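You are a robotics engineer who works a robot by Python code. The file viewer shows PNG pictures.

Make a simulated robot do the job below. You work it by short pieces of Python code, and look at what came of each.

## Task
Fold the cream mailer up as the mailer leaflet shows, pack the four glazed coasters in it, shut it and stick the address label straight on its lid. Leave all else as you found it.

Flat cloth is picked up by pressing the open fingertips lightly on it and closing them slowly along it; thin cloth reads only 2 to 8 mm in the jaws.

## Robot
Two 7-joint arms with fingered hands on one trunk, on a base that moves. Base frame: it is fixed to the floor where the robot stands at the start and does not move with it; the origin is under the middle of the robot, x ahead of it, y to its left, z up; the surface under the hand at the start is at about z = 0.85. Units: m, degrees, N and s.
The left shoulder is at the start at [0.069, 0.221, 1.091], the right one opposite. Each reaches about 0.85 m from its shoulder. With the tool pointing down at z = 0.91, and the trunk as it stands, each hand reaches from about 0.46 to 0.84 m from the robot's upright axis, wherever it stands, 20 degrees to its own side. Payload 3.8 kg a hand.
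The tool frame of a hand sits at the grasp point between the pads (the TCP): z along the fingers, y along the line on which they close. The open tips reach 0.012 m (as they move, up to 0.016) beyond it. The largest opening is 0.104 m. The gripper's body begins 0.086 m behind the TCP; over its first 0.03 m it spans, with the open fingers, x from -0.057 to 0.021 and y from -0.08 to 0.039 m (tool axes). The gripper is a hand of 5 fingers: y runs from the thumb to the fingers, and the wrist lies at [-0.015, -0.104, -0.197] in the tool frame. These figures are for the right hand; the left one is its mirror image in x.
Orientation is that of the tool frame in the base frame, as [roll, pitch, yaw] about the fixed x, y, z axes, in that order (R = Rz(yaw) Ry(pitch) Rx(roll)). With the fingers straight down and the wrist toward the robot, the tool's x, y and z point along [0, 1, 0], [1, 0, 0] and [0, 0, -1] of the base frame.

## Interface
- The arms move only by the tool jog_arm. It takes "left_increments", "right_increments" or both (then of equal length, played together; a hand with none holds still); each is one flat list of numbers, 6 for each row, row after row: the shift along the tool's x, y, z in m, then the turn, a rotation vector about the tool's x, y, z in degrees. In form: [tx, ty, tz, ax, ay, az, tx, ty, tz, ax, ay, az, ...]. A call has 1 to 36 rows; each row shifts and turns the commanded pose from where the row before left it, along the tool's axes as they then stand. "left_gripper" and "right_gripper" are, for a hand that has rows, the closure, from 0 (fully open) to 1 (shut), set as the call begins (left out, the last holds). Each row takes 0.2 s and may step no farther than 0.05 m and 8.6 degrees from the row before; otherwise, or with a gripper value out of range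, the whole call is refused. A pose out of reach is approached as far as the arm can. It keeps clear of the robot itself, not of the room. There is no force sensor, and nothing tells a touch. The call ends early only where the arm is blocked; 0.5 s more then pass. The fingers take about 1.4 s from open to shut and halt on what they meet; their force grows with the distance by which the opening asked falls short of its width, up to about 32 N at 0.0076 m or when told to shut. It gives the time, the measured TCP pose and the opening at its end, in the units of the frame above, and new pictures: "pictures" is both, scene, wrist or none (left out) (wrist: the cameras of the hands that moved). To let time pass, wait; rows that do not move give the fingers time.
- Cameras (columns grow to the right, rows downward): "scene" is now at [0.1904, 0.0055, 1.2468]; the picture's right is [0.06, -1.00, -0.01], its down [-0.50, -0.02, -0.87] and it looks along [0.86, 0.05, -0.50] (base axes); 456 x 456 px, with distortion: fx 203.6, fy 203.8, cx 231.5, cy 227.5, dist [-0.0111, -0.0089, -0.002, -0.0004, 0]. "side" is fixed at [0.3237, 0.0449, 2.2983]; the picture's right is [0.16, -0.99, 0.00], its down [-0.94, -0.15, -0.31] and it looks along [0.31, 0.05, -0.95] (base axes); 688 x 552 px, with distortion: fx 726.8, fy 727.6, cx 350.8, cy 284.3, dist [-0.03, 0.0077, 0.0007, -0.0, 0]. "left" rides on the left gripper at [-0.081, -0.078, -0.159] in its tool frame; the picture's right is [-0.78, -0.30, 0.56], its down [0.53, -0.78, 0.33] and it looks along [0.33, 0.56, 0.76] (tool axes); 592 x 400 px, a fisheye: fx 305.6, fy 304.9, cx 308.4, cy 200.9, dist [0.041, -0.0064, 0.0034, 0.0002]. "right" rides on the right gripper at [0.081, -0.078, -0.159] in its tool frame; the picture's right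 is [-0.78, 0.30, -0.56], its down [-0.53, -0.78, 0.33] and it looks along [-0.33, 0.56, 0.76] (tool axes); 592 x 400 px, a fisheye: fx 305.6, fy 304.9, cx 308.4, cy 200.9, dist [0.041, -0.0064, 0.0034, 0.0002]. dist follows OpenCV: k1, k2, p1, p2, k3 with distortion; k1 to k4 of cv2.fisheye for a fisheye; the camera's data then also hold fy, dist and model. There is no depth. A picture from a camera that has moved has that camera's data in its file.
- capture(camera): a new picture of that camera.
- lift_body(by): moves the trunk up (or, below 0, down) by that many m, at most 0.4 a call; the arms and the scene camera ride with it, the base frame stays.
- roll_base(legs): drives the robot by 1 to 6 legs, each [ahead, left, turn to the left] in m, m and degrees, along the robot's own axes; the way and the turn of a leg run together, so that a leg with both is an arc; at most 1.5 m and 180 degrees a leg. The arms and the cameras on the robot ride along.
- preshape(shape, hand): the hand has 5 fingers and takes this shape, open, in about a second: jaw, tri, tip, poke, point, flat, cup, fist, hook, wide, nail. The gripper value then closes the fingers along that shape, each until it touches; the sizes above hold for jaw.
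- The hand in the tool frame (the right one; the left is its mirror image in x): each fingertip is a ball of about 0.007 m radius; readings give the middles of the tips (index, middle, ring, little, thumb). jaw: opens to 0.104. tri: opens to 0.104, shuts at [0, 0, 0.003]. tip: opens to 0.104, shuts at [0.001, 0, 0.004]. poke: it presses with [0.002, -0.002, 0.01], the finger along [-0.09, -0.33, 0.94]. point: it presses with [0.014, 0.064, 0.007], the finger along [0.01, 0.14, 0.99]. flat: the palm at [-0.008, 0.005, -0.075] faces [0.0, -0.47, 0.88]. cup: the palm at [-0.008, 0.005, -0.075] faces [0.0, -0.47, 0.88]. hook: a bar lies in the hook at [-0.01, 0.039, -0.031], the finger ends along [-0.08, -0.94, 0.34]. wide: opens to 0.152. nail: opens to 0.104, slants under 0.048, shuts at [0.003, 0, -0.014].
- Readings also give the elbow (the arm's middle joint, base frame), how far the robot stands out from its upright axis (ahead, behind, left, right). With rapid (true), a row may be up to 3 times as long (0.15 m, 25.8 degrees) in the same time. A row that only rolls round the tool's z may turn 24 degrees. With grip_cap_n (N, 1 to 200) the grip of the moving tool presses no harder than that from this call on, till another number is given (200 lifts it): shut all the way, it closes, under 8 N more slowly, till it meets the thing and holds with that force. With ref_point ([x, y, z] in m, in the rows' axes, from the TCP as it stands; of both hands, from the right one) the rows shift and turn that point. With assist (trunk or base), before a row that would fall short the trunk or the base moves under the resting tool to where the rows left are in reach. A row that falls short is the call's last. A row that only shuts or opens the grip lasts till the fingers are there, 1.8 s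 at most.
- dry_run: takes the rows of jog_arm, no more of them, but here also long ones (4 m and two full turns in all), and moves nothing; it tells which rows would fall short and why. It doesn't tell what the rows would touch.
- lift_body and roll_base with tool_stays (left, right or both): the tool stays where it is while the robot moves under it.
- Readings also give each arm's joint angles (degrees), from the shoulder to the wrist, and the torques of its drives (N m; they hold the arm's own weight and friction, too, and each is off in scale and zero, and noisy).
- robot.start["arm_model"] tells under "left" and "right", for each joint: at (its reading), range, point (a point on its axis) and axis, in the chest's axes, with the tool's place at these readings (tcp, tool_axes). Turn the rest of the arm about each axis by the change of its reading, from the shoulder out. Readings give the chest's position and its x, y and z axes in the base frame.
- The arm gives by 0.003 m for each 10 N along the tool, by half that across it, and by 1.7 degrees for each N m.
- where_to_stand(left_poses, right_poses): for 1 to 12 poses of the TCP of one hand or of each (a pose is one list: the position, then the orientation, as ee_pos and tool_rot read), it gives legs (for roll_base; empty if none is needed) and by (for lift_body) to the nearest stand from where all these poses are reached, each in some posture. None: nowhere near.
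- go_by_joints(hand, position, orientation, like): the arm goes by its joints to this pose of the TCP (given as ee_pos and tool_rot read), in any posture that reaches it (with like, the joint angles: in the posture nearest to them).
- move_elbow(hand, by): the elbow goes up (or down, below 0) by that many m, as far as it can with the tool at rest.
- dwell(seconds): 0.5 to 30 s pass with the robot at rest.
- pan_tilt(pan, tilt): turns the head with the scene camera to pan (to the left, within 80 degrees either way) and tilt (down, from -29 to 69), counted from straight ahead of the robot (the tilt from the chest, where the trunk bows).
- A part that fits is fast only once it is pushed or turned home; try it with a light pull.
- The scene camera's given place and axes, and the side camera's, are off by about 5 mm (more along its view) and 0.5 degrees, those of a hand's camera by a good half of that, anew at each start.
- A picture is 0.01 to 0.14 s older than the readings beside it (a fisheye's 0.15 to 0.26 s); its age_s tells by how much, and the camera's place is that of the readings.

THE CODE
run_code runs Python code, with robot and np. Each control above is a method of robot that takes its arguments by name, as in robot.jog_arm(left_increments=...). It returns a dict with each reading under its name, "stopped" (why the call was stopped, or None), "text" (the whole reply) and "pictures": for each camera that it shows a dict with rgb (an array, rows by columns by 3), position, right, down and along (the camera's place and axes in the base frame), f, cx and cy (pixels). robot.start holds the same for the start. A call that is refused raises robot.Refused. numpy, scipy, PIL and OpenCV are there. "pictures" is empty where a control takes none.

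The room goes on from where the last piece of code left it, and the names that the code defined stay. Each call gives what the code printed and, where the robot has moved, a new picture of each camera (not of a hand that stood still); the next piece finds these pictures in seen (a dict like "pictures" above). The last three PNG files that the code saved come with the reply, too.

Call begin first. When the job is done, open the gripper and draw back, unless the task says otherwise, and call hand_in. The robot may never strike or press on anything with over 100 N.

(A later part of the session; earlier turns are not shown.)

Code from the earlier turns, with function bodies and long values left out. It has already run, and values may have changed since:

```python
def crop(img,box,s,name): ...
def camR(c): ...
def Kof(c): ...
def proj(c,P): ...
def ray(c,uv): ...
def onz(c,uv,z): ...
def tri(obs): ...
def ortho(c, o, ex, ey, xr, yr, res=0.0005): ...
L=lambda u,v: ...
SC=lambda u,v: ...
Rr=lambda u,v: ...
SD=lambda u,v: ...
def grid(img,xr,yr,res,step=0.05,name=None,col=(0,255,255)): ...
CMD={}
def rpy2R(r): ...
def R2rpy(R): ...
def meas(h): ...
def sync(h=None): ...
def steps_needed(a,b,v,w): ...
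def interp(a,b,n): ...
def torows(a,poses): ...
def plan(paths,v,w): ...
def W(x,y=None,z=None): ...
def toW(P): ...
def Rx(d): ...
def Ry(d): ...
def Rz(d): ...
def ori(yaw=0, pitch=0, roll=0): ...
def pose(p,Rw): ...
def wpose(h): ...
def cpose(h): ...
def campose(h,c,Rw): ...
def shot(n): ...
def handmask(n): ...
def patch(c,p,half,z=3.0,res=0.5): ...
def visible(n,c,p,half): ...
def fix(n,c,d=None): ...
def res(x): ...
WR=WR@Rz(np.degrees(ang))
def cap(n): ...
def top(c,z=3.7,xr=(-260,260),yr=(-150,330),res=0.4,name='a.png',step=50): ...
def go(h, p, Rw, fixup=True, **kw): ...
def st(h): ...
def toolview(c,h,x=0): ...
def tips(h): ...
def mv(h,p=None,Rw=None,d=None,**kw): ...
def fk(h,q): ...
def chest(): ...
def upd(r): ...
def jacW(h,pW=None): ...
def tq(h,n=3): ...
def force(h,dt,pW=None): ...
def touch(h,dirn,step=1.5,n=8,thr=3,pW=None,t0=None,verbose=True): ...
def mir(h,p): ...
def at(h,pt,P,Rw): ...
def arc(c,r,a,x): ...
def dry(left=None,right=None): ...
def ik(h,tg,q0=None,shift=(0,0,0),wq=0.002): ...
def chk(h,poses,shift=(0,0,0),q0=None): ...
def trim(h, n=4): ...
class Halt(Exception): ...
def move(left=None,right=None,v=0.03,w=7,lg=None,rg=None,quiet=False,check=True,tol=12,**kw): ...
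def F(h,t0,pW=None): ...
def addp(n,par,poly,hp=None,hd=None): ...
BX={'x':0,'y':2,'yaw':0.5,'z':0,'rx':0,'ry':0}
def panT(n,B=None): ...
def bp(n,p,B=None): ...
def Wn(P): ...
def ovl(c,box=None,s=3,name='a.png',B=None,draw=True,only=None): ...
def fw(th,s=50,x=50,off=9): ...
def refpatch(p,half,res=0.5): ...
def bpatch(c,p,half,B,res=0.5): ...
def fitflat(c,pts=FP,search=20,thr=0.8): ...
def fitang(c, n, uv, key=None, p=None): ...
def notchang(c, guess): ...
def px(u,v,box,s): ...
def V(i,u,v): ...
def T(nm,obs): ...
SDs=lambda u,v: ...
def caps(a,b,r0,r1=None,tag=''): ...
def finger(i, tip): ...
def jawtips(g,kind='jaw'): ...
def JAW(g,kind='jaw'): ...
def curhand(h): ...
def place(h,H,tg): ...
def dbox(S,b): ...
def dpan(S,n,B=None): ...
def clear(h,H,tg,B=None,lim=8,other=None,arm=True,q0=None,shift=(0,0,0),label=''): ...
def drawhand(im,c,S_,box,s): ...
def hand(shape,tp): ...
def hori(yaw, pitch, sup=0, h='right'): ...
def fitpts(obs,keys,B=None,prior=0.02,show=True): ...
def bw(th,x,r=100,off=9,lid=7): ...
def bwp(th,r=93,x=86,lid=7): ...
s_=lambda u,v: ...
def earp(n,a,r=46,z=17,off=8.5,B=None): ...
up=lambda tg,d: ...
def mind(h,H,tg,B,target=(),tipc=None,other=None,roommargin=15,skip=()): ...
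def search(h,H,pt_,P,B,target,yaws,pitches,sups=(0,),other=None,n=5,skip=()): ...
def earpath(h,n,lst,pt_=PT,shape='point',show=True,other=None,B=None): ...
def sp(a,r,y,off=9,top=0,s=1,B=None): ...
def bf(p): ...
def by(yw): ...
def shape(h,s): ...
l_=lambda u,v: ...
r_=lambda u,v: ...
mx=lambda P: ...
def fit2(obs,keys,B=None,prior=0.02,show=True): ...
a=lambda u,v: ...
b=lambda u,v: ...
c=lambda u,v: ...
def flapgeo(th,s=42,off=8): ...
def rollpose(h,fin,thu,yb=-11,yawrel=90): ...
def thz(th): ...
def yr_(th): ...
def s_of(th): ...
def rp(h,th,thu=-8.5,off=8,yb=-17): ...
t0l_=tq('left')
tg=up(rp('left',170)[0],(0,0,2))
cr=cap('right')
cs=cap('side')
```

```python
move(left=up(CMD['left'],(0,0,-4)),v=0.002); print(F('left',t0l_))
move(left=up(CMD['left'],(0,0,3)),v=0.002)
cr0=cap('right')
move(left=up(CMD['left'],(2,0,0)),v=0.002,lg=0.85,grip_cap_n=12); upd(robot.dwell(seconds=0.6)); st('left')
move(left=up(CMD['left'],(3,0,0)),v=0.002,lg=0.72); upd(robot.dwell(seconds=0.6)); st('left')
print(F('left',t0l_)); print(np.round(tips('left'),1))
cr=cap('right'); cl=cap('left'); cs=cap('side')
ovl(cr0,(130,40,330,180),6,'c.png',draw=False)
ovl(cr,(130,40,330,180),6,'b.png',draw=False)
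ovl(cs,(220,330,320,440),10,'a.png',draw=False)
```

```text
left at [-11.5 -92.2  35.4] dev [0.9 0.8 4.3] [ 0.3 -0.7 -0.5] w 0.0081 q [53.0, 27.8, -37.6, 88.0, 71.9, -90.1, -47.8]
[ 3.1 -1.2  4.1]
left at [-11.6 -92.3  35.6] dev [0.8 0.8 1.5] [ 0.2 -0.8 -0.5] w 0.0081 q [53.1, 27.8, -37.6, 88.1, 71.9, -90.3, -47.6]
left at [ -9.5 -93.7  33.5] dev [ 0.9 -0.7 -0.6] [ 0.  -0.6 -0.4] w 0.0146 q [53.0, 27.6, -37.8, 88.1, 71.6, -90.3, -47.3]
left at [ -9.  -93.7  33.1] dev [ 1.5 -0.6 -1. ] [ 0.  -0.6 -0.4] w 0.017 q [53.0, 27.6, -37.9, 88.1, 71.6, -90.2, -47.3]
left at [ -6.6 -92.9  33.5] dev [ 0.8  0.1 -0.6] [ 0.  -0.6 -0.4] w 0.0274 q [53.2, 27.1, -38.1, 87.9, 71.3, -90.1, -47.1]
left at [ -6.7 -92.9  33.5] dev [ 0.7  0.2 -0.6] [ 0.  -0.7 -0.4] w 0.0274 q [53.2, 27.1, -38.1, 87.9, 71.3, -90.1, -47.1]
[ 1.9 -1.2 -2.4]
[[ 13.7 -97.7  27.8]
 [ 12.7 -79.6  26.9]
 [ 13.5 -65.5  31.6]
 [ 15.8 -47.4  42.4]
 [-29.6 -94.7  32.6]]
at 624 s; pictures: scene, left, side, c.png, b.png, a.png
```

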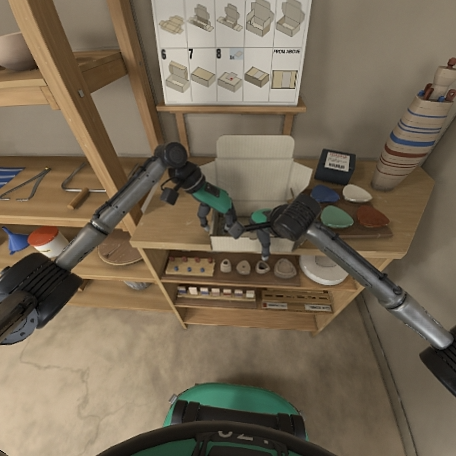

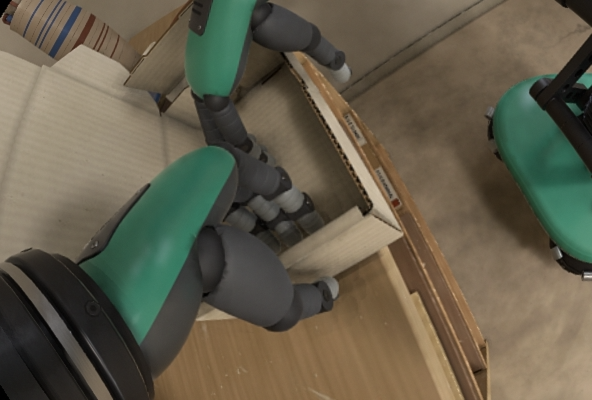

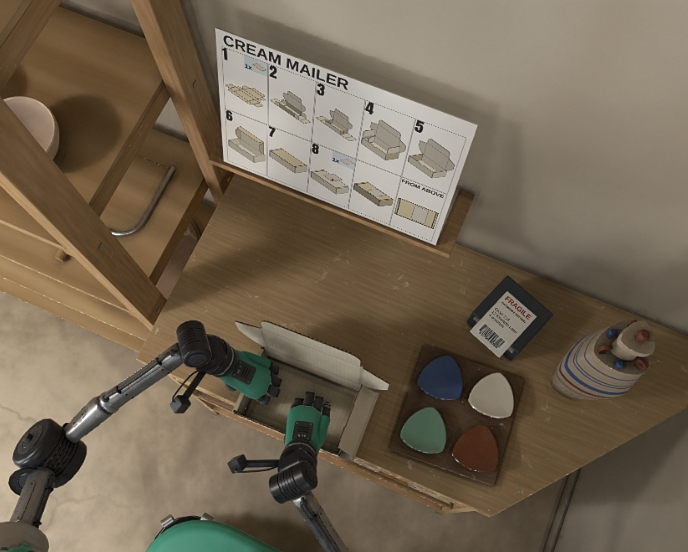

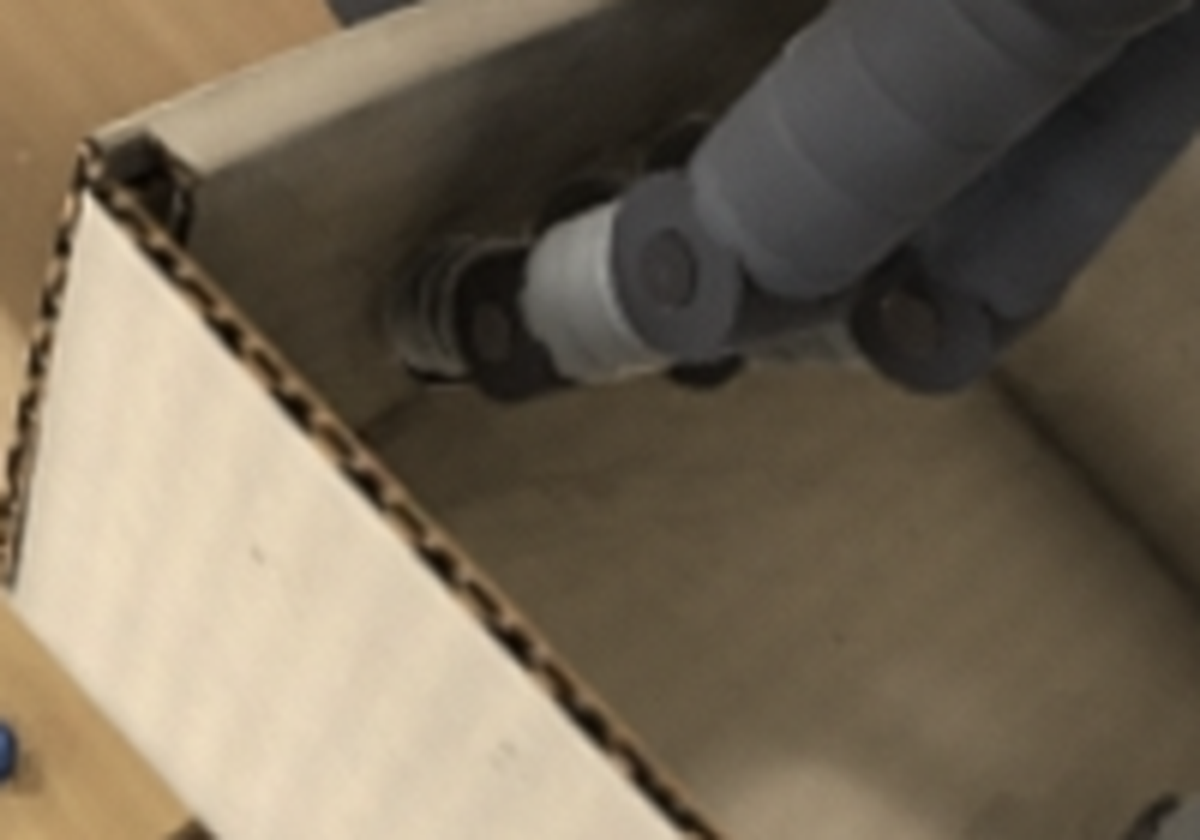

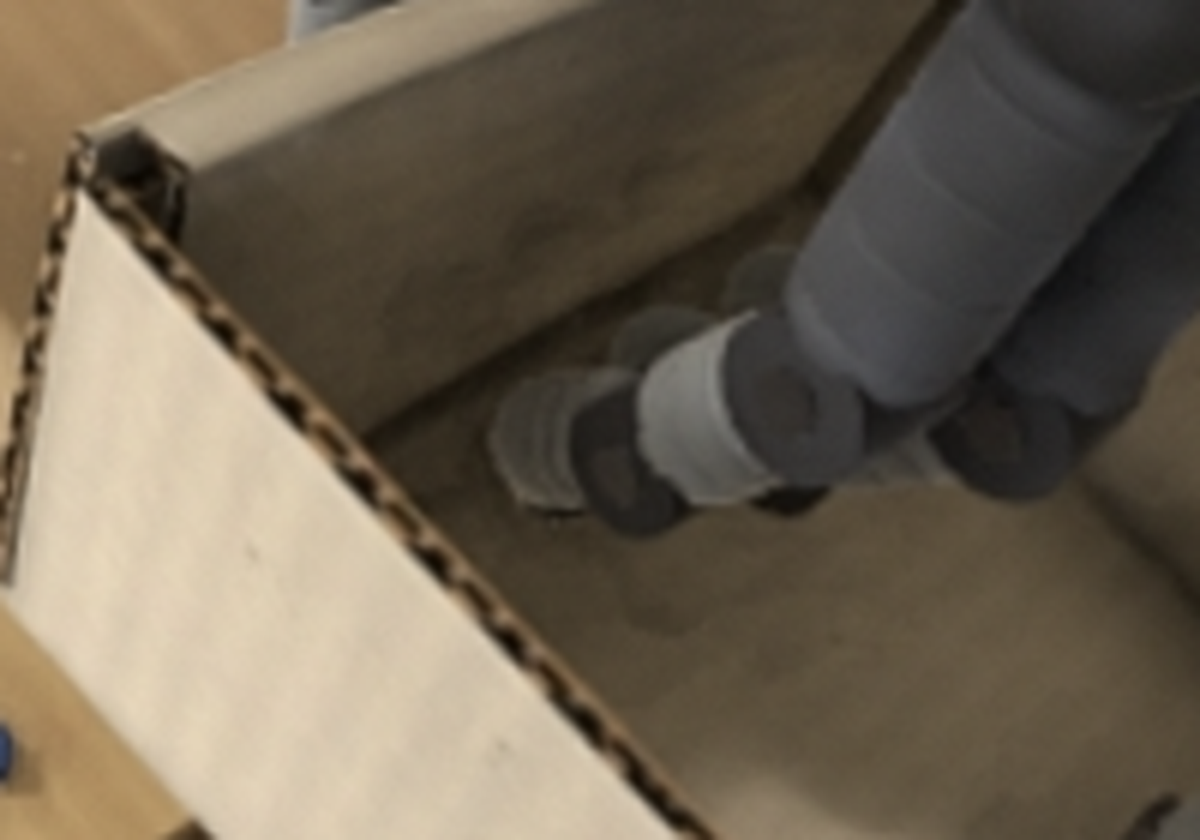

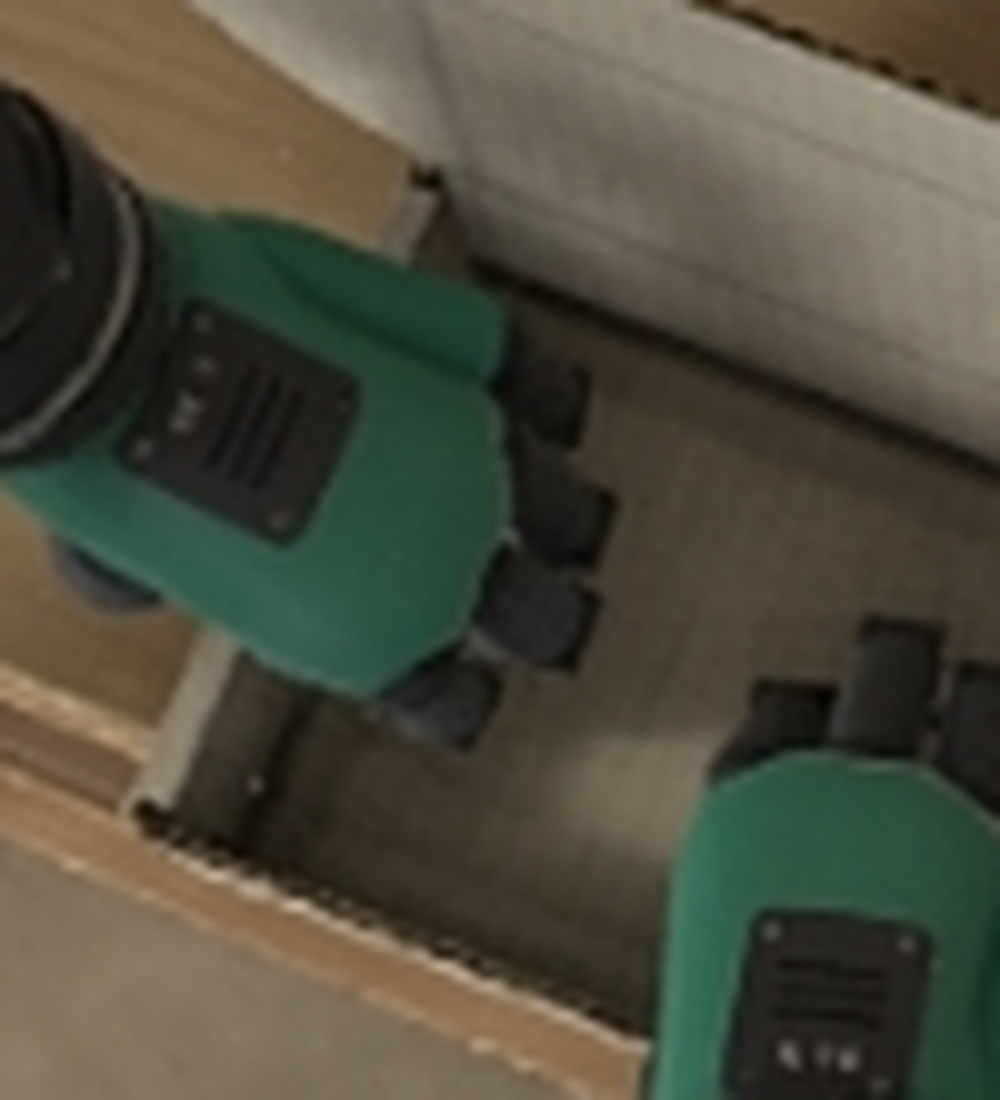

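```python
move(left=up(CMD['left'],(-4.5,0,4)),v=0.003)
t0l_=tq('left')
move(left=CMD['left'],lg=1.0,grip_cap_n=16); upd(robot.dwell(seconds=0.8)); st('left'); print(F('left',t0l_))
print(np.round(tips('left'),1))
move(right=[up(CMD['right'],(0,0,15)),up(CMD['right'],(0,-3,110))],v=0.012)
cs=cap('side'); cn=cap('scene'); cl=cap('left'); cr=cap('right')
BX.update(sideL=90,brL=90,inL=90,earFL=90,earBL=90,x=BX['x']+3)
ovl(cr,(100,100,500,400),3,'b.png')
ovl(cs,(220,310,400,480),6,'a.png')
ovl(cn,(180,160,330,270),8,'c.png')
```

```text
left at [-10.1 -94.2  38.4] dev [ 1.9 -1.1  0.3] [ 0.  -0.7 -0.4] w 0.0275 q [53.3, 27.7, -37.6, 88.2, 71.8, -90.6, -47.3]
left at [-10.  -93.2  37.7] dev [ 1.9 -0.1 -0.4] [ 0.2 -0.5 -0.7] w 0.0046 q [53.3, 27.6, -37.7, 88.1, 71.9, -90.6, -47.5]
left at [ -9.8 -93.1  37.9] dev [ 2.1 -0.  -0.2] [ 0.1 -0.5 -0.7] w 0.0036 q [53.4, 27.6, -37.7, 88.1, 71.9, -90.6, -47.5]
[ 2.5 -0.   0. ]
[[ -1.9 -99.3  32.4]
 [ -3.6 -81.8  33.4]
 [ -3.4 -65.6  36. ]
 [ -4.8 -49.5  49.8]
 [-21.1 -94.2  36.6]]
right at [ 114.6 -119.9  115.9] dev [-0.  -2.1 -0.1] [ 0.1 -0.3  0.4] w 0.0839 q [52.3, 22.7, -43.2, 116.1, 31.3, -97.5, 36.0]
at 631 s; pictures: scene, right, left, side, b.png, a.png, c.png
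```

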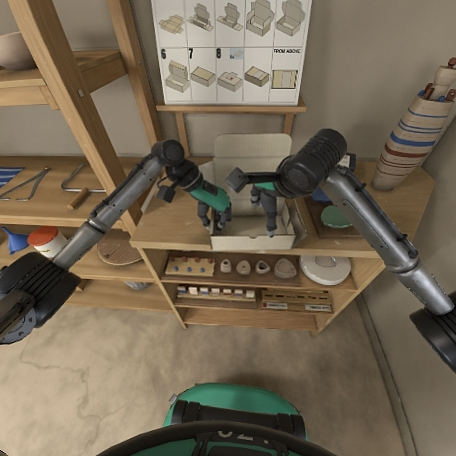

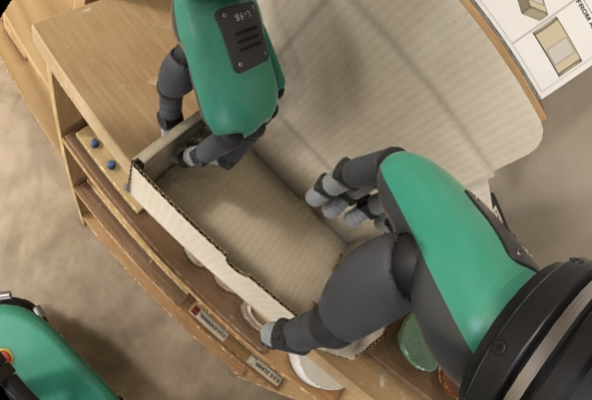

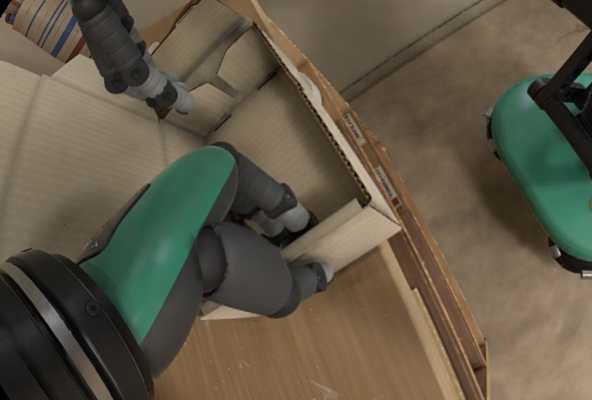

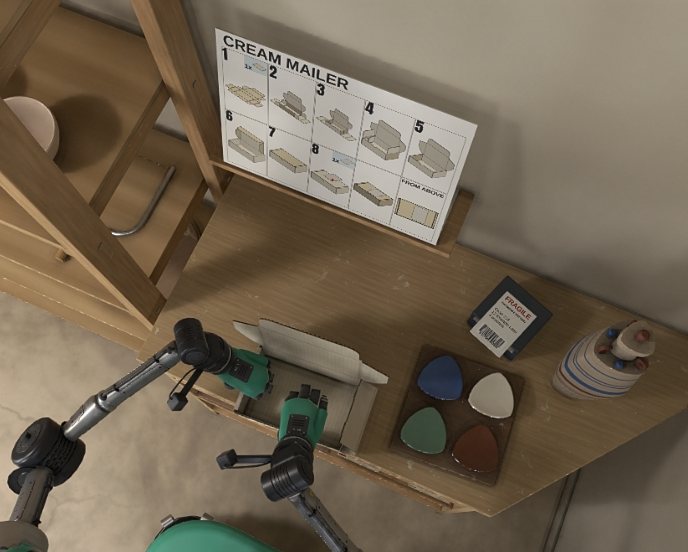

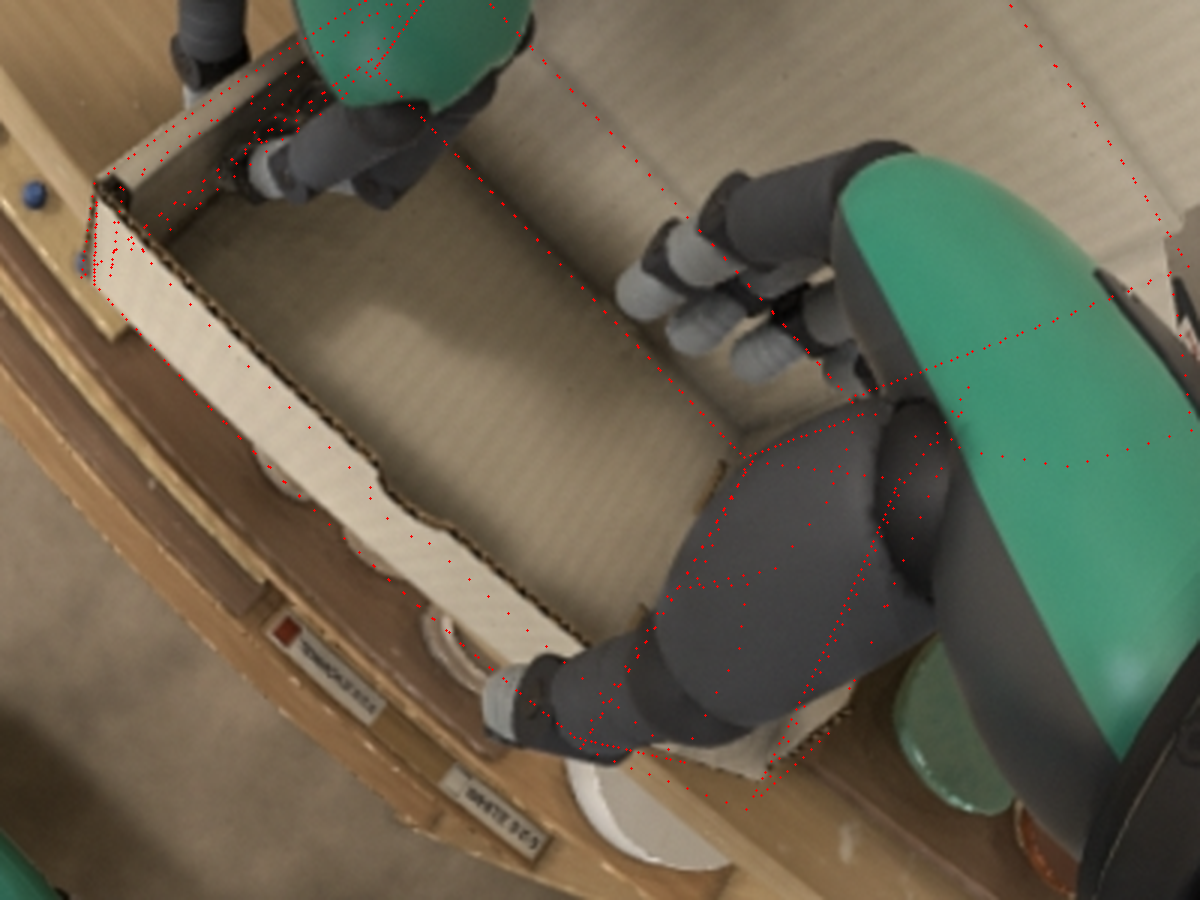

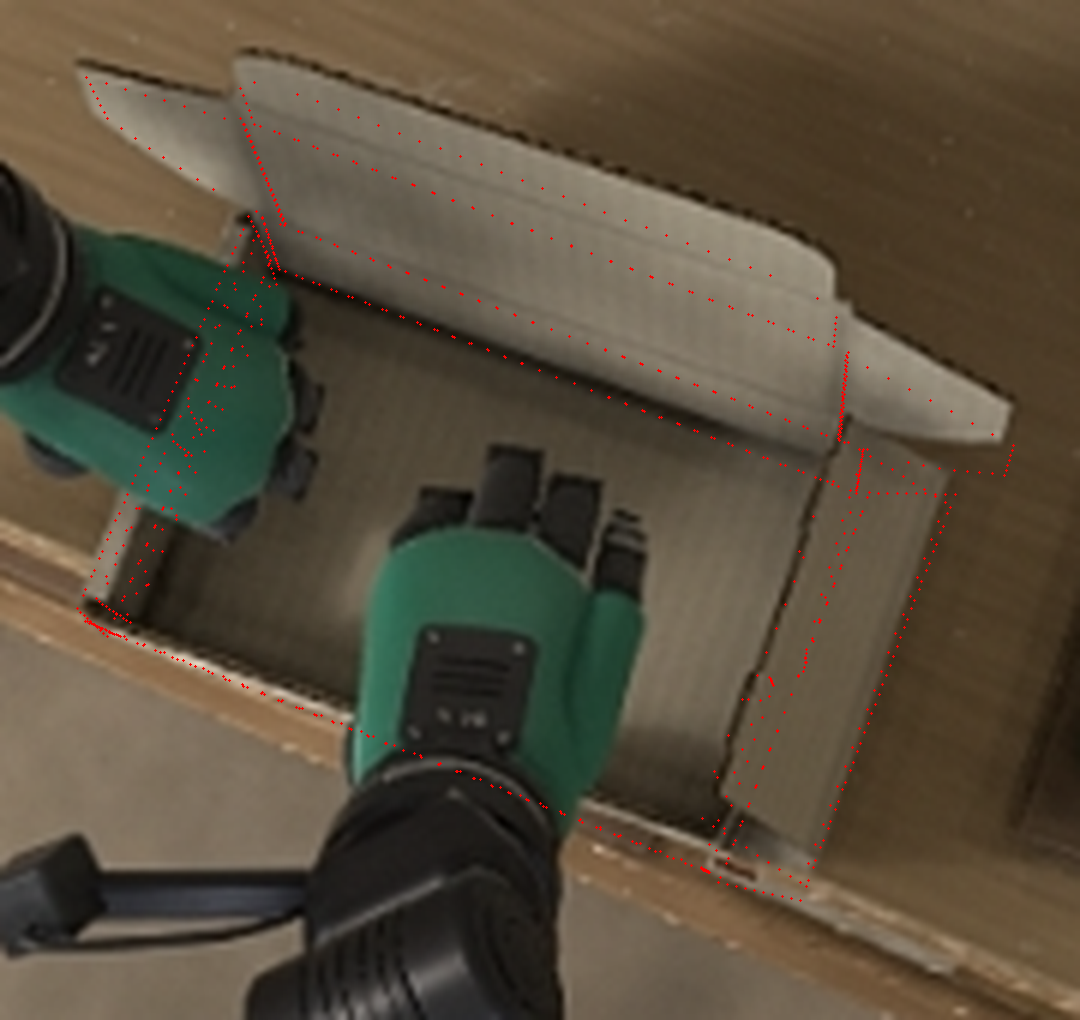

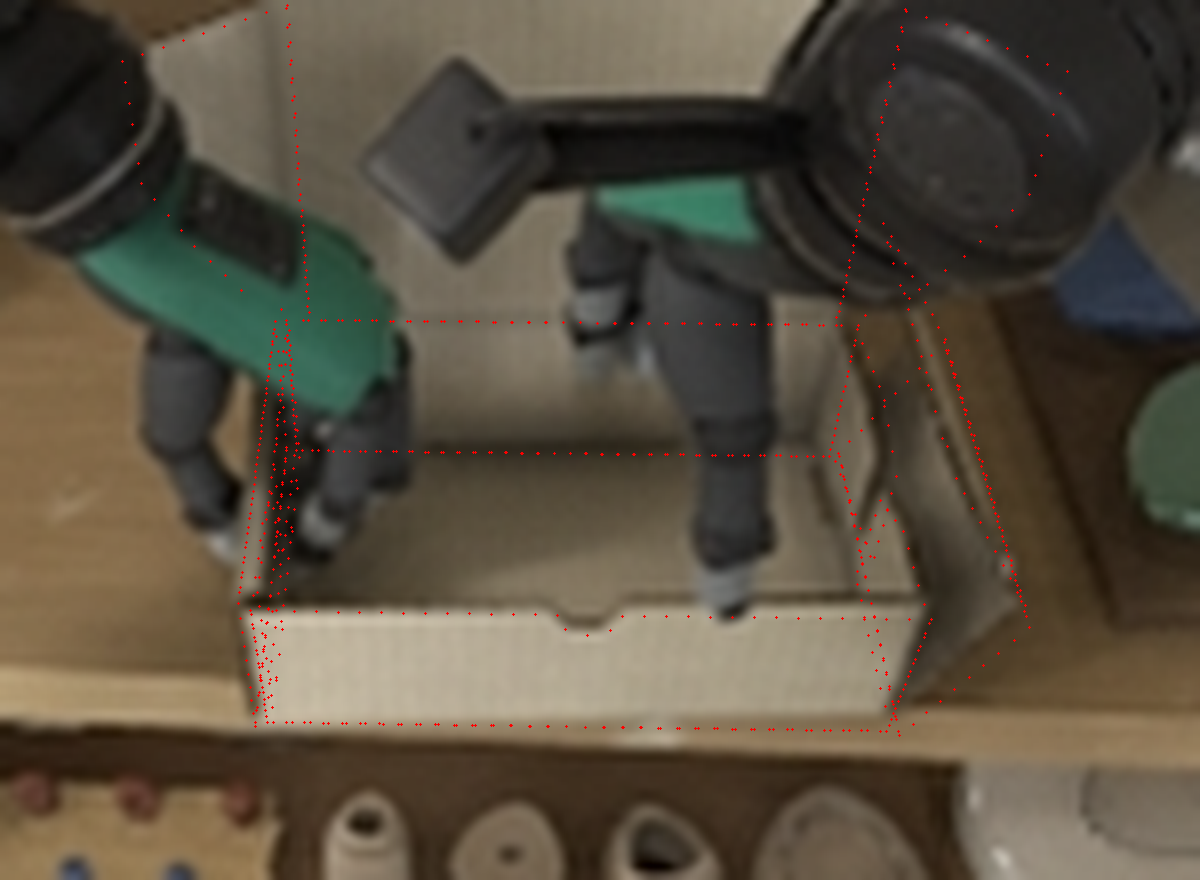

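```python
BX.update(x=91.5,y=-65,yaw=6.0,front=88)
Bsave=dict(BX)
for (x,y,yw) in [(91.5,-65,6),(45,-40,0),(45,-40,-5)]:
    BX.update(x=x,y=y,yaw=yw); print('box',x,y,yw)
    tg0,g0,_,_=rp('right',61)
    clear('right',JAW(g0),up(tg0,(62,-15,8)),BX)
    for th in [61,90,120,150,180]:
        tg,g,phi,br=rp('right',th)
        Bt=dict(BX,sideR=90,brR=br,inR=th-br,earFR=90,earBR=90)
        clear('right',JAW(g),tg,Bt)
    chk('right',[up(tg0,(62,-15,8)),tg])
    tl=rp('left',180)[0]; clear('left',JAW(0.93),tl,BX)
BX.update(Bsave)
```

```text
box 91.5 -65 6
 r [250, -80, 86] q[33, 12, 13, 82, 88, -96, -71] 
 r [188, -65, 78] q[33, 9, 6, 81, 86, -89, -71] earFR/t 4; sideR/t -0; brR/t 7; inR/i -1
 r [182, -67, 67] q[43, 16, -10, 80, 80, -92, -64] earFR/t 4; sideR/t -0; brR/t 5; inR/m -2
 r [183, -72, 52] q[52, 18, -23, 76, 75, -98, -67] earFR/t 4; sideR/t -0; brR/t 2; inR/i -2
 r [188, -72, 38] q[54, 20, -30, 77, 70, -98, -64] earFR/t 4; sideR/t -0; brR/t 2; inR/i -1
 r [198, -71, 29] q[55, 21, -33, 76, 68, -98, -64] earFR/i 1; earBR/r 2; sideR/t -0; brR/t 6; inR/i -1
r [250. -80.  86.] e 0.0 0.0 [ 33.  12.  13.  82.  88. -96. -71.] elbow [ 373. -416.   71.] wr [ 461. -109.  153.]
r [198. -71.  29.] e 0.0 0.0 [  51.   12.  -21.   76.   56. -105.  -68.] elbow [ 360. -347.  126.] wr [277. -47. 236.]
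 l [-11, -93, 29] q[52, 28, -38, 89, 70, -89, -45] earFL/i 1; earBL/r 2; sideL/t 0; brL/t 6; inL/i -1
box 45 -40 0
 r [203, -65, 86] q[30, 9, 8, 88, 85, -85, -67] 
 r [141, -50, 78] q[31, 7, 0, 86, 82, -77, -67] earFR/t 4; sideR/t -0; brR/t 7; inR/i -1
 r [135, -52, 67] q[43, 14, -15, 82, 76, -82, -58] earFR/t 4; sideR/t -0; brR/t 5; inR/m -2
 r [135, -57, 52] q[54, 14, -27, 74, 71, -91, -60] earFR/t 4; sideR/t -0; brR/t 2; inR/i -2
 r [141, -57, 38] q[57, 15, -33, 73, 67, -92, -57] earFR/t 4; sideR/t -0; brR/t 2; inR/i -1
 r [150, -57, 29] q[58, 15, -36, 73, 65, -93, -56] earFR/i 1; earBR/r 2; sideR/t -0; brR/t 6; inR/i -1
r [203. -65.  86.] e 0.0 0.0 [ 30.   9.   8.  88.  85. -85. -67.] elbow [ 357. -428.   60.] wr [ 410. -116.  153.]
r [150. -57.  29.] e 0.0 0.0 [ 53.   8. -24.  73.  53. -99. -60.] elbow [ 336. -337.  133.] wr [232. -42. 236.]
 l [-60, -57, 29] q[57, 28, -37, 76, 74, -92, -61] earFL/i 1; earBL/r 2; sideL/t 0; brL/t 6; inL/i -1
box 45 -40 -5
 r [201, -73, 86] q[24, 14, 4, 95, 87, -75, -64] 
 r [139, -58, 78] q[26, 7, -1, 93, 80, -71, -63] earFR/t 4; sideR/t -0; brR/t 7; inR/i -1
 r [134, -60, 67] q[39, 17, -17, 89, 74, -78, -52] earFR/t 4; sideR/t -0; brR/t 5; inR/m -2
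 r [133, -65, 52] q[51, 16, -27, 80, 70, -88, -53] earFR/t 4; sideR/t -0; brR/t 2; inR/i -2
 r [139, -65, 38] q[54, 17, -34, 79, 66, -90, -50] earFR/t 4; sideR/t -0; brR/t 2; inR/i -1
 r [148, -66, 29] q[55, 17, -36, 78, 64, -91, -49] earFR/i 1; earBR/r 2; sideR/t 0; brR/t 6; inR/i -1
r [201. -73.  86.] e 0.0 0.0 [ 24.  14.   4.  95.  87. -75. -64.] elbow [ 379. -455.   53.] wr [ 403. -142.  153.]
r [148. -66.  29.] e 0.0 0.0 [ 52.  12. -28.  78.  56. -96. -52.] elbow [ 353. -344.  127.] wr [231. -58. 236.]
 l [-61, -48, 29] q[60, 26, -38, 70, 75, -94, -67] earFL/i 1; earBL/r 2; sideL/t 0; brL/t 6; inL/i -1
at 631 s; pictures: none, as the robot has not moved
```

```python
def rigid(tg,B0,x,y,yaw,dz=0):
    p=toW(tg[0]); Rw=WR.T@tg[1]
    Rr_=Rz(yaw-B0['yaw']); c0=np.array([B0['x'],B0['y'],0]); c1=np.array([x,y,dz])
    return pose(c1+Rr_@(p-c0),Rr_@Rw)
print(np.round(WR,3)); chk_=rigid(CMD['left'],BX,BX['x'],BX['y'],BX['yaw']); print(np.abs(chk_[1]-CMD['left'][1]).max(), np.abs(chk_[0]-CMD['left'][0]).max())
move(right=[pose((140,-165,170),ori(30,10)),pose((260,-130,160),ori(68,38))],v=0.03)
tl=rigid(CMD['left'],BX,55,-40,0)
move(left=[up(CMD['left'],(0,0,1.5)),up(tl,(0,0,1.5)),tl],v=0.006,w=1.5)
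BX.update(x=55,y=-40,yaw=0)
cs=cap('side'); cn=cap('scene'); cl=cap('left'); cr=cap('right')
ovl(cr,(50,50,450,350),3,'b.png')
ovl(cs,(210,295,390,465),6,'a.png')
ovl(cn,(170,160,320,270),8,'c.png')
```

```text
[[-0.268  0.963  0.   ]
 [-0.963 -0.268  0.   ]
 [ 0.     0.     1.   ]]
2.220446049250313e-16 0.0
right at [ 260.6 -130.3  158.3] dev [ 0.6 -0.3 -1.7] [-0.1  0.1  0.3] w 0.0839 q [20.6, 41.5, 1.7, 109.5, 105.1, -69.1, -50.5]
left at [-49.8 -57.4  37.5] dev [ 1.  -0.3 -0.6] [ 0.1 -0.6 -0.1] w 0.0035 q [58.7, 26.7, -37.1, 75.3, 74.9, -93.5, -61.1]
at 636 s; pictures: scene, right, left, side, b.png, a.png, c.png
```

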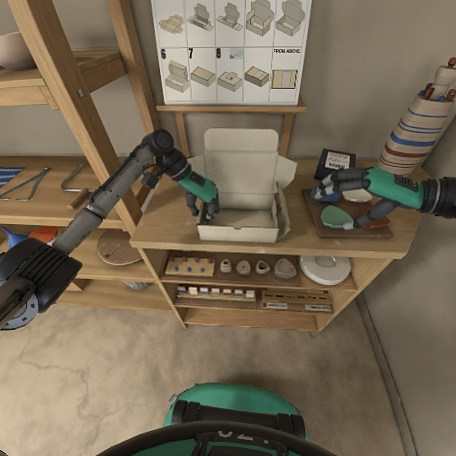

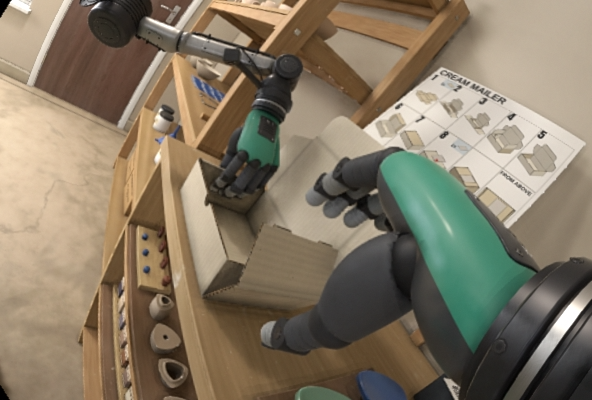

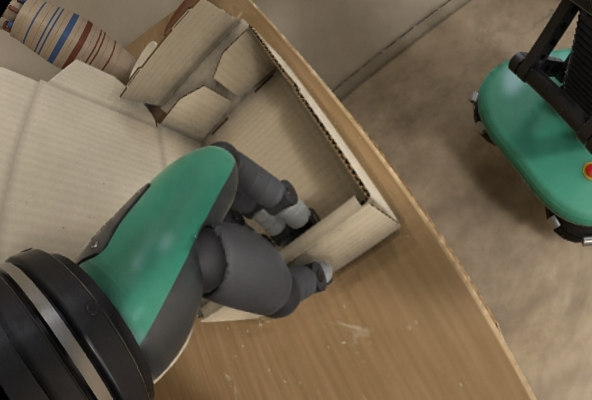

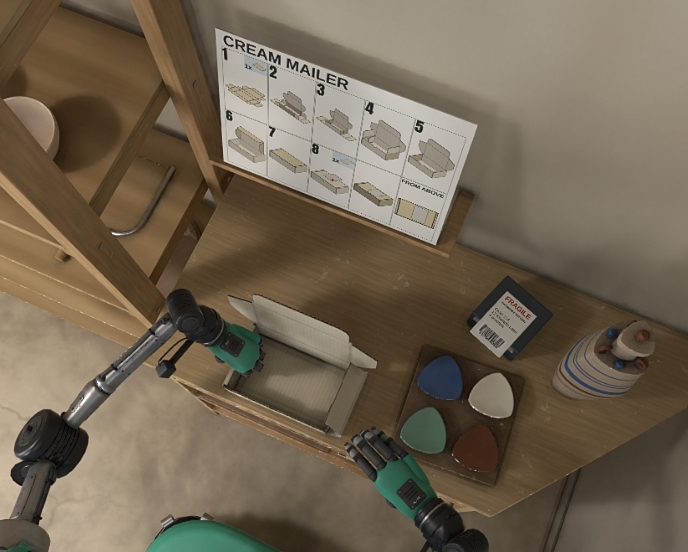

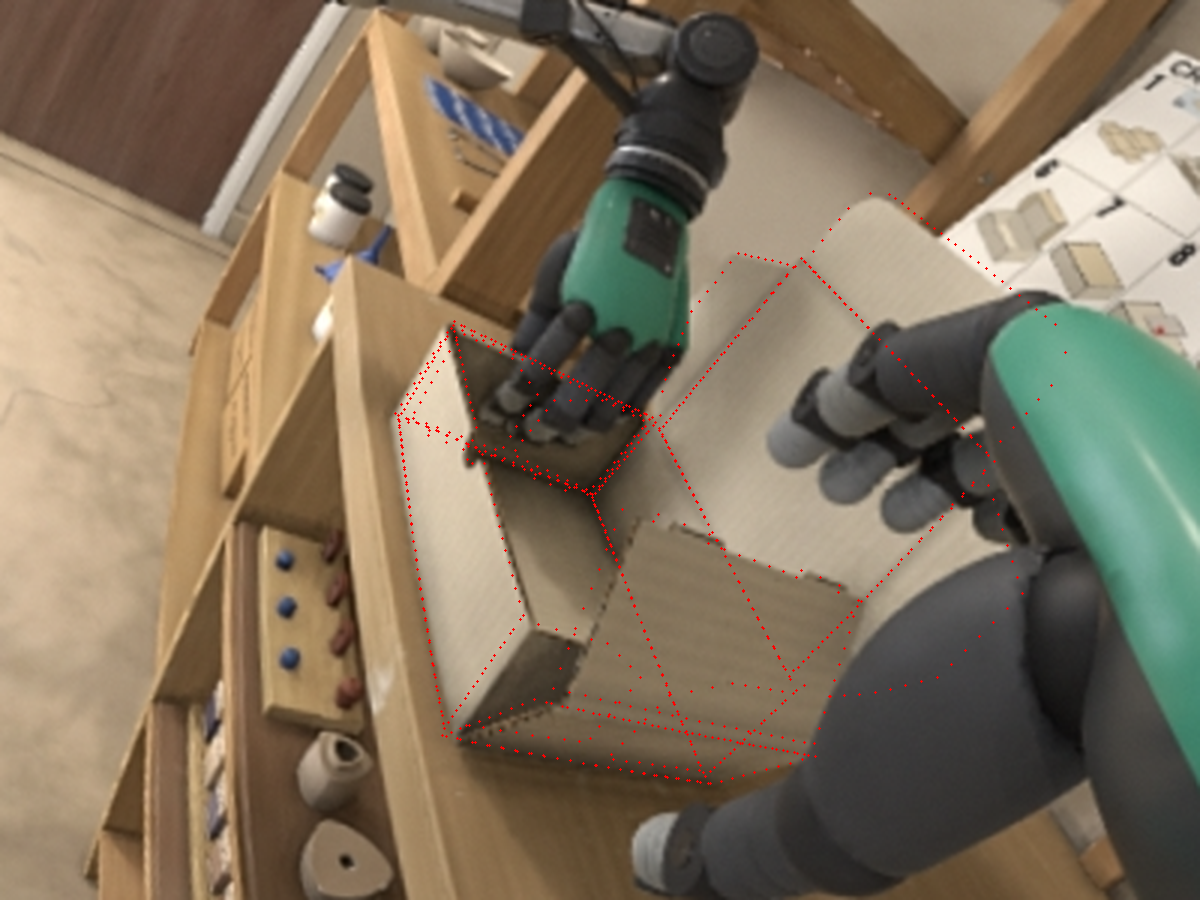

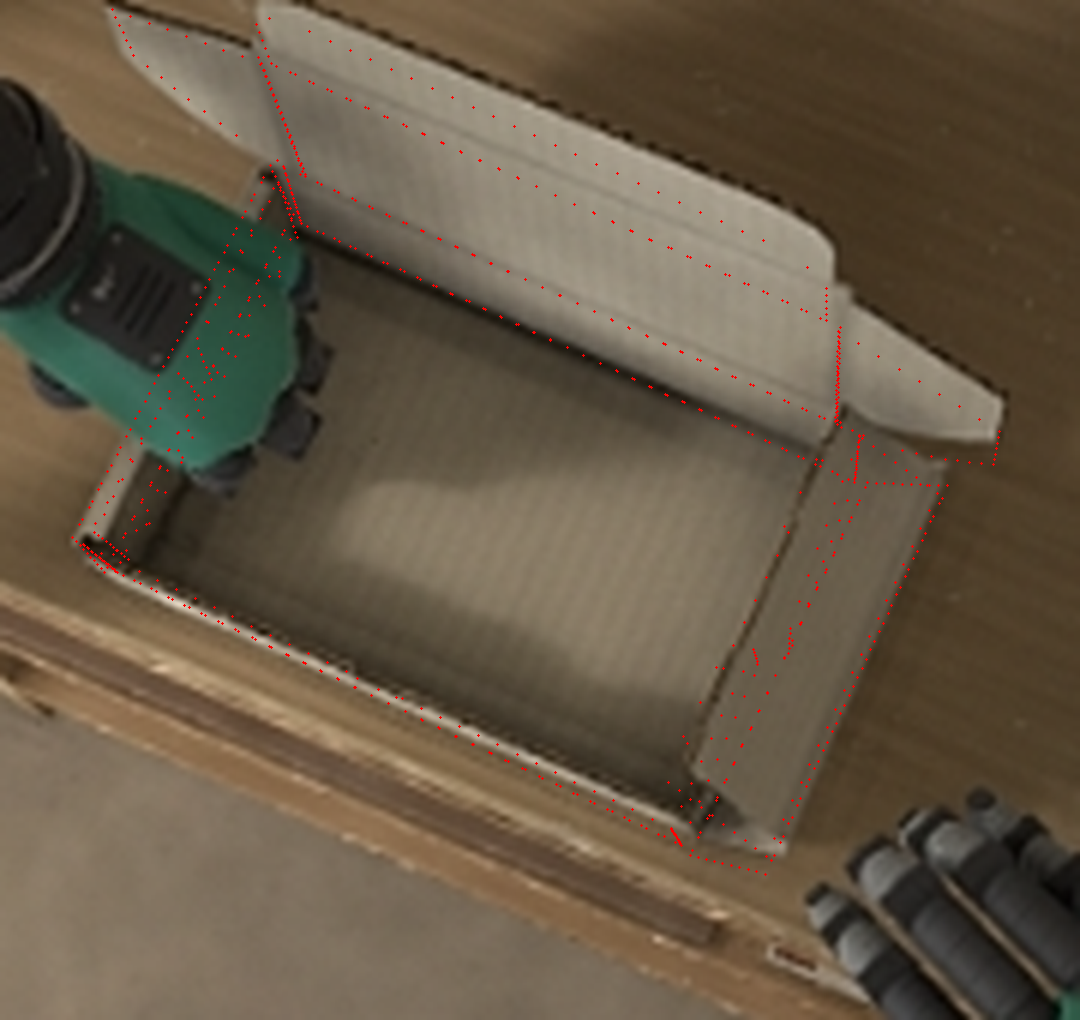

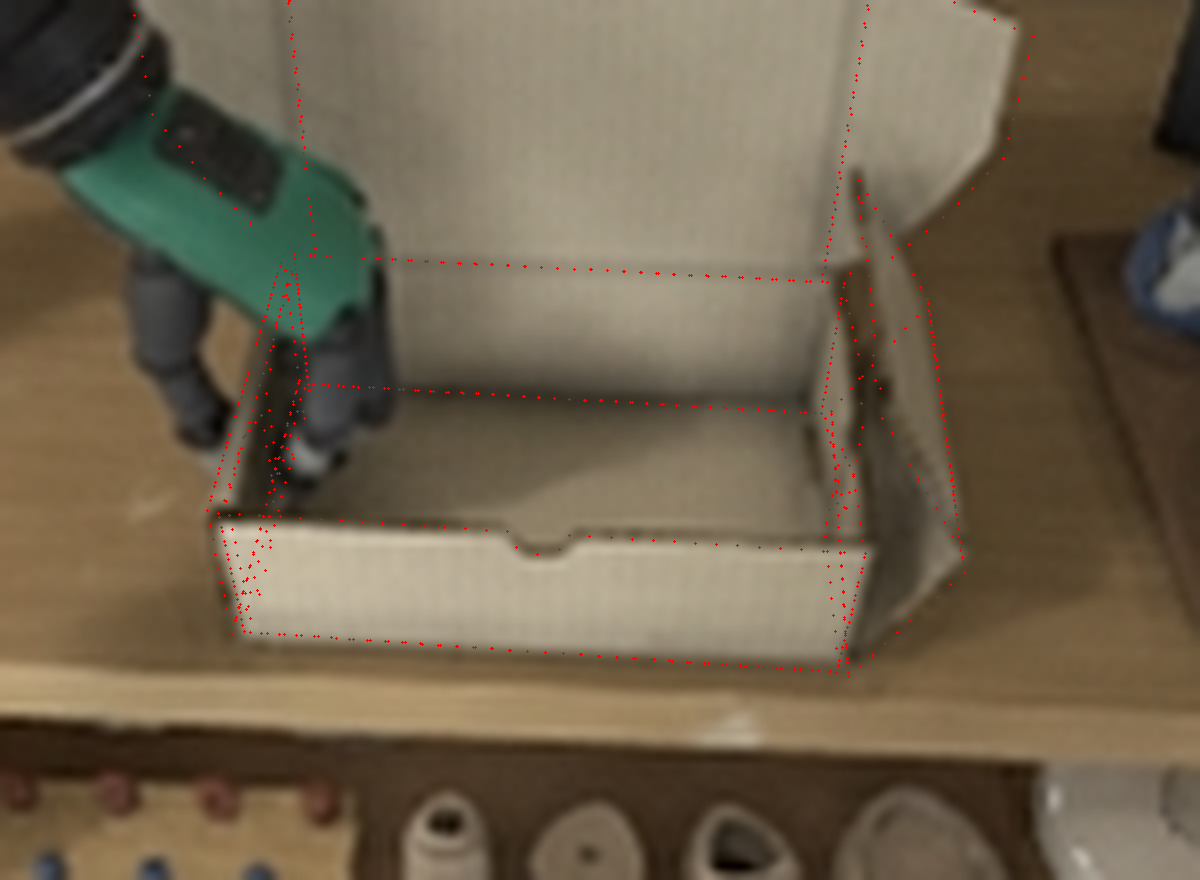

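```python
bs=(210,295,390,465); br_=(50,50,450,350); bn=(170,160,320,270)
a=lambda u,v:px(u,v,bs,6); b=lambda u,v:px(u,v,br_,3); c=lambda u,v:px(u,v,bn,8)
obs=[(cr,'floor',(108.5,-68),b(460,741)),(cr,'inR',(239.5,-61),b(638,521)),(cr,'inR',(239.5,61),b(866,597)),(cr,'sideR',(172,-68),b(562,702)),(cr,'front',(104.5,-129.5),b(535,625)),(cr,'front',(-104.5,-129.5),b(453,326)),(cr,'floor',(-108.5,-68),b(395,413)),
(cs,'inR',(239.5,-61),a(690,772)),(cs,'sideR',(172,-68),a(785,852)),(cs,'sideR',(172,68),a(945,463)),(cs,'sideL',(-172,-68),a(76,540)),(cs,'inR',(239.5,61),a(842,412)),
(cn,'front',(-104.5,-129.5),c(217,522)),(cn,'front',(104.5,-129.5),c(870,547)),(cn,'floor',(-108.5,-68),c(238,637)),(cn,'floor',(108.5,-68),c(848,660)),(cn,'sideR',(172,-68),c(962,552))]
B=fit2(obs,['x','y','yaw','front','sideR','inR']); BX.update(B)
OL=place('left',curhand('left'),CMD['left'])
tg0,g0,_,_=rp('right',61)
pre=up(tg0,(62,-15,8))
clear('right',JAW(g0),pre,BX,other=OL)
move(right=pre,v=0.015,rg=g0,grip_cap_n=12); trim('right'); print(np.round(tips('right'),1))
```

```text
{'x': 54.1, 'y': -37.0, 'yaw': 2.0, 'front': 86.5, 'sideR': 63.7, 'inR': 12.7}
[[-0.5, 0.3], [0.9, -1.0], [0.2, 0.7], [-2.3, 1.7], [0.3, -0.9], [-0.9, -0.3], [-0.1, 0.6], [-1.2, -1.2], [-0.9, 0.2], [0.5, -0.5], [-0.0, 0.3], [0.1, -1.9], [0.7, -0.5], [-0.1, -0.5], [-0.3, -0.1], [0.4, 0.2], [0.5, 0.3]]
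 r [212, -59, 86] q[33, 27, -9, 83, 105, -73, -71] 
right at [212.4 -59.2  86.9] dev [ 0.5 -0.4  1.3] [-0.2  0.1  0.2] w 0.0533 q [33.0, 27.4, -9.8, 83.2, 105.6, -72.4, -70.7]
right trim [ 0.9 -0.7 -0.3] [-0.1 -0.1 -0. ]
[[184.2 -57.2 106.7]
 [189.1 -41.1 106.2]
 [194.3 -25.4 109.5]
 [206.4 -13.5 119.7]
 [233.1 -64.8  59.3]]
at 642 s; pictures: scene, right, side
```

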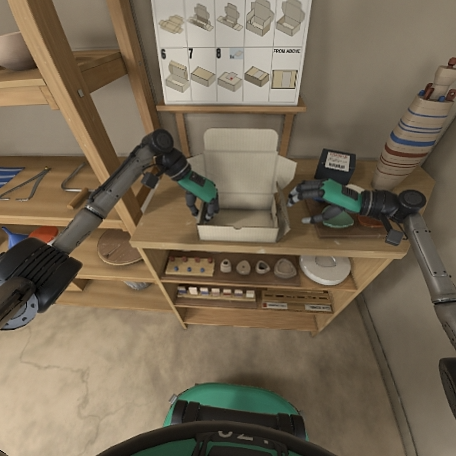

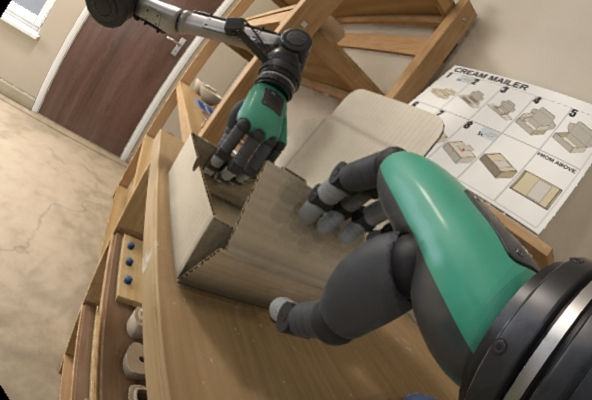

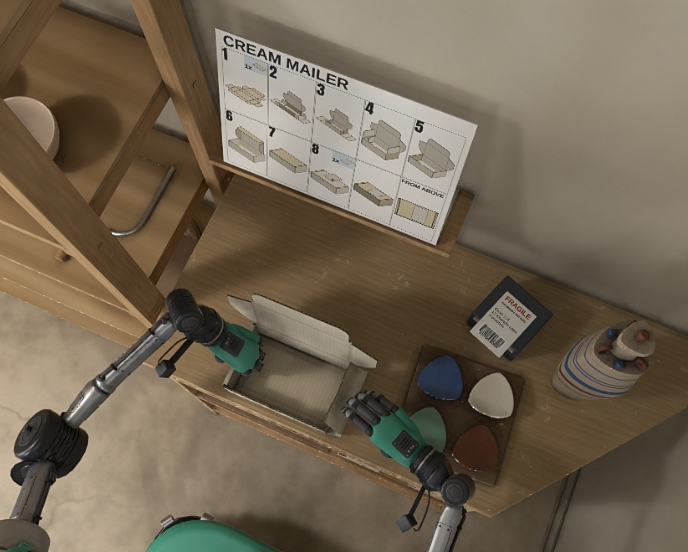

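```python
t0r_=tq('right')
move(right=[up(tg0,(30,-7,4)),up(tg0,(3,0,0))],v=0.005); print(F('right',t0r_))
gprev=g0
for th in [61,70,80,90]:
    tg,g,phi,br=rp('right',th)
    move(right=tg,v=0.004,w=4,rg=gprev); gprev=g
print(F('right',t0r_)); print(np.round(tips('right'),1)); st('left')
BX.update(sideR=90,brR=br,inR=th-br,earFR=88,earBR=88)
cs=cap('side'); cn=cap('scene'); cl=cap('left'); cr=cap('right')
ovl(cr,(92,50,392,350),4,'b.png')
ovl(cs,(210,295,390,465),6,'a.png')
```

```text
right at [152.7 -44.9  77.9] dev [-0.2 -1.1  0.3] [-0.2  0.1  0.3] w 0.0532 q [36.1, 22.3, -15.9, 81.3, 101.7, -66.7, -69.9]
[ 3.4 -1.2  1.4]
right at [150.7 -43.8  77.3] dev [ 0.8  0.  -0.3] [-0.2  0.1  0.1] w 0.053 q [36.2, 22.1, -16.1, 81.3, 101.4, -66.4, -69.8]
right at [146.8 -43.9  72.9] dev [-1.  -0.1 -1.5] [0.2 0.  0.3] w 0.053 q [39.5, 23.5, -19.7, 81.5, 97.1, -67.7, -65.7]
right at [145.1 -43.8  71.9] dev [-0.8  0.6  1.2] [-0.  -0.1  0.4] w 0.0519 q [44.5, 24.1, -24.0, 80.0, 93.1, -71.1, -61.8]
right at [144.8 -47.5  67.8] dev [ 0.1 -1.6  1. ] [ 0.3 -0.2  0.5] w 0.0494 q [49.3, 24.1, -28.1, 78.2, 89.8, -75.5, -60.1]
[ 2.  -1.6  2.5]
[[113.7 -49.1  76.6]
 [116.7 -32.4  76.8]
 [118.9 -16.6  79.1]
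 [124.7  -2.4  92.3]
 [173.5 -52.1  51. ]]
left at [-51.4 -57.1  36.6] dev [-0.6 -0.  -1.5] [-0.  -0.6 -0. ] w 0.004 q [58.7, 26.8, -37.1, 75.3, 74.9, -93.5, -61.1]
at 650 s; pictures: scene, right, side, b.png, a.png
```

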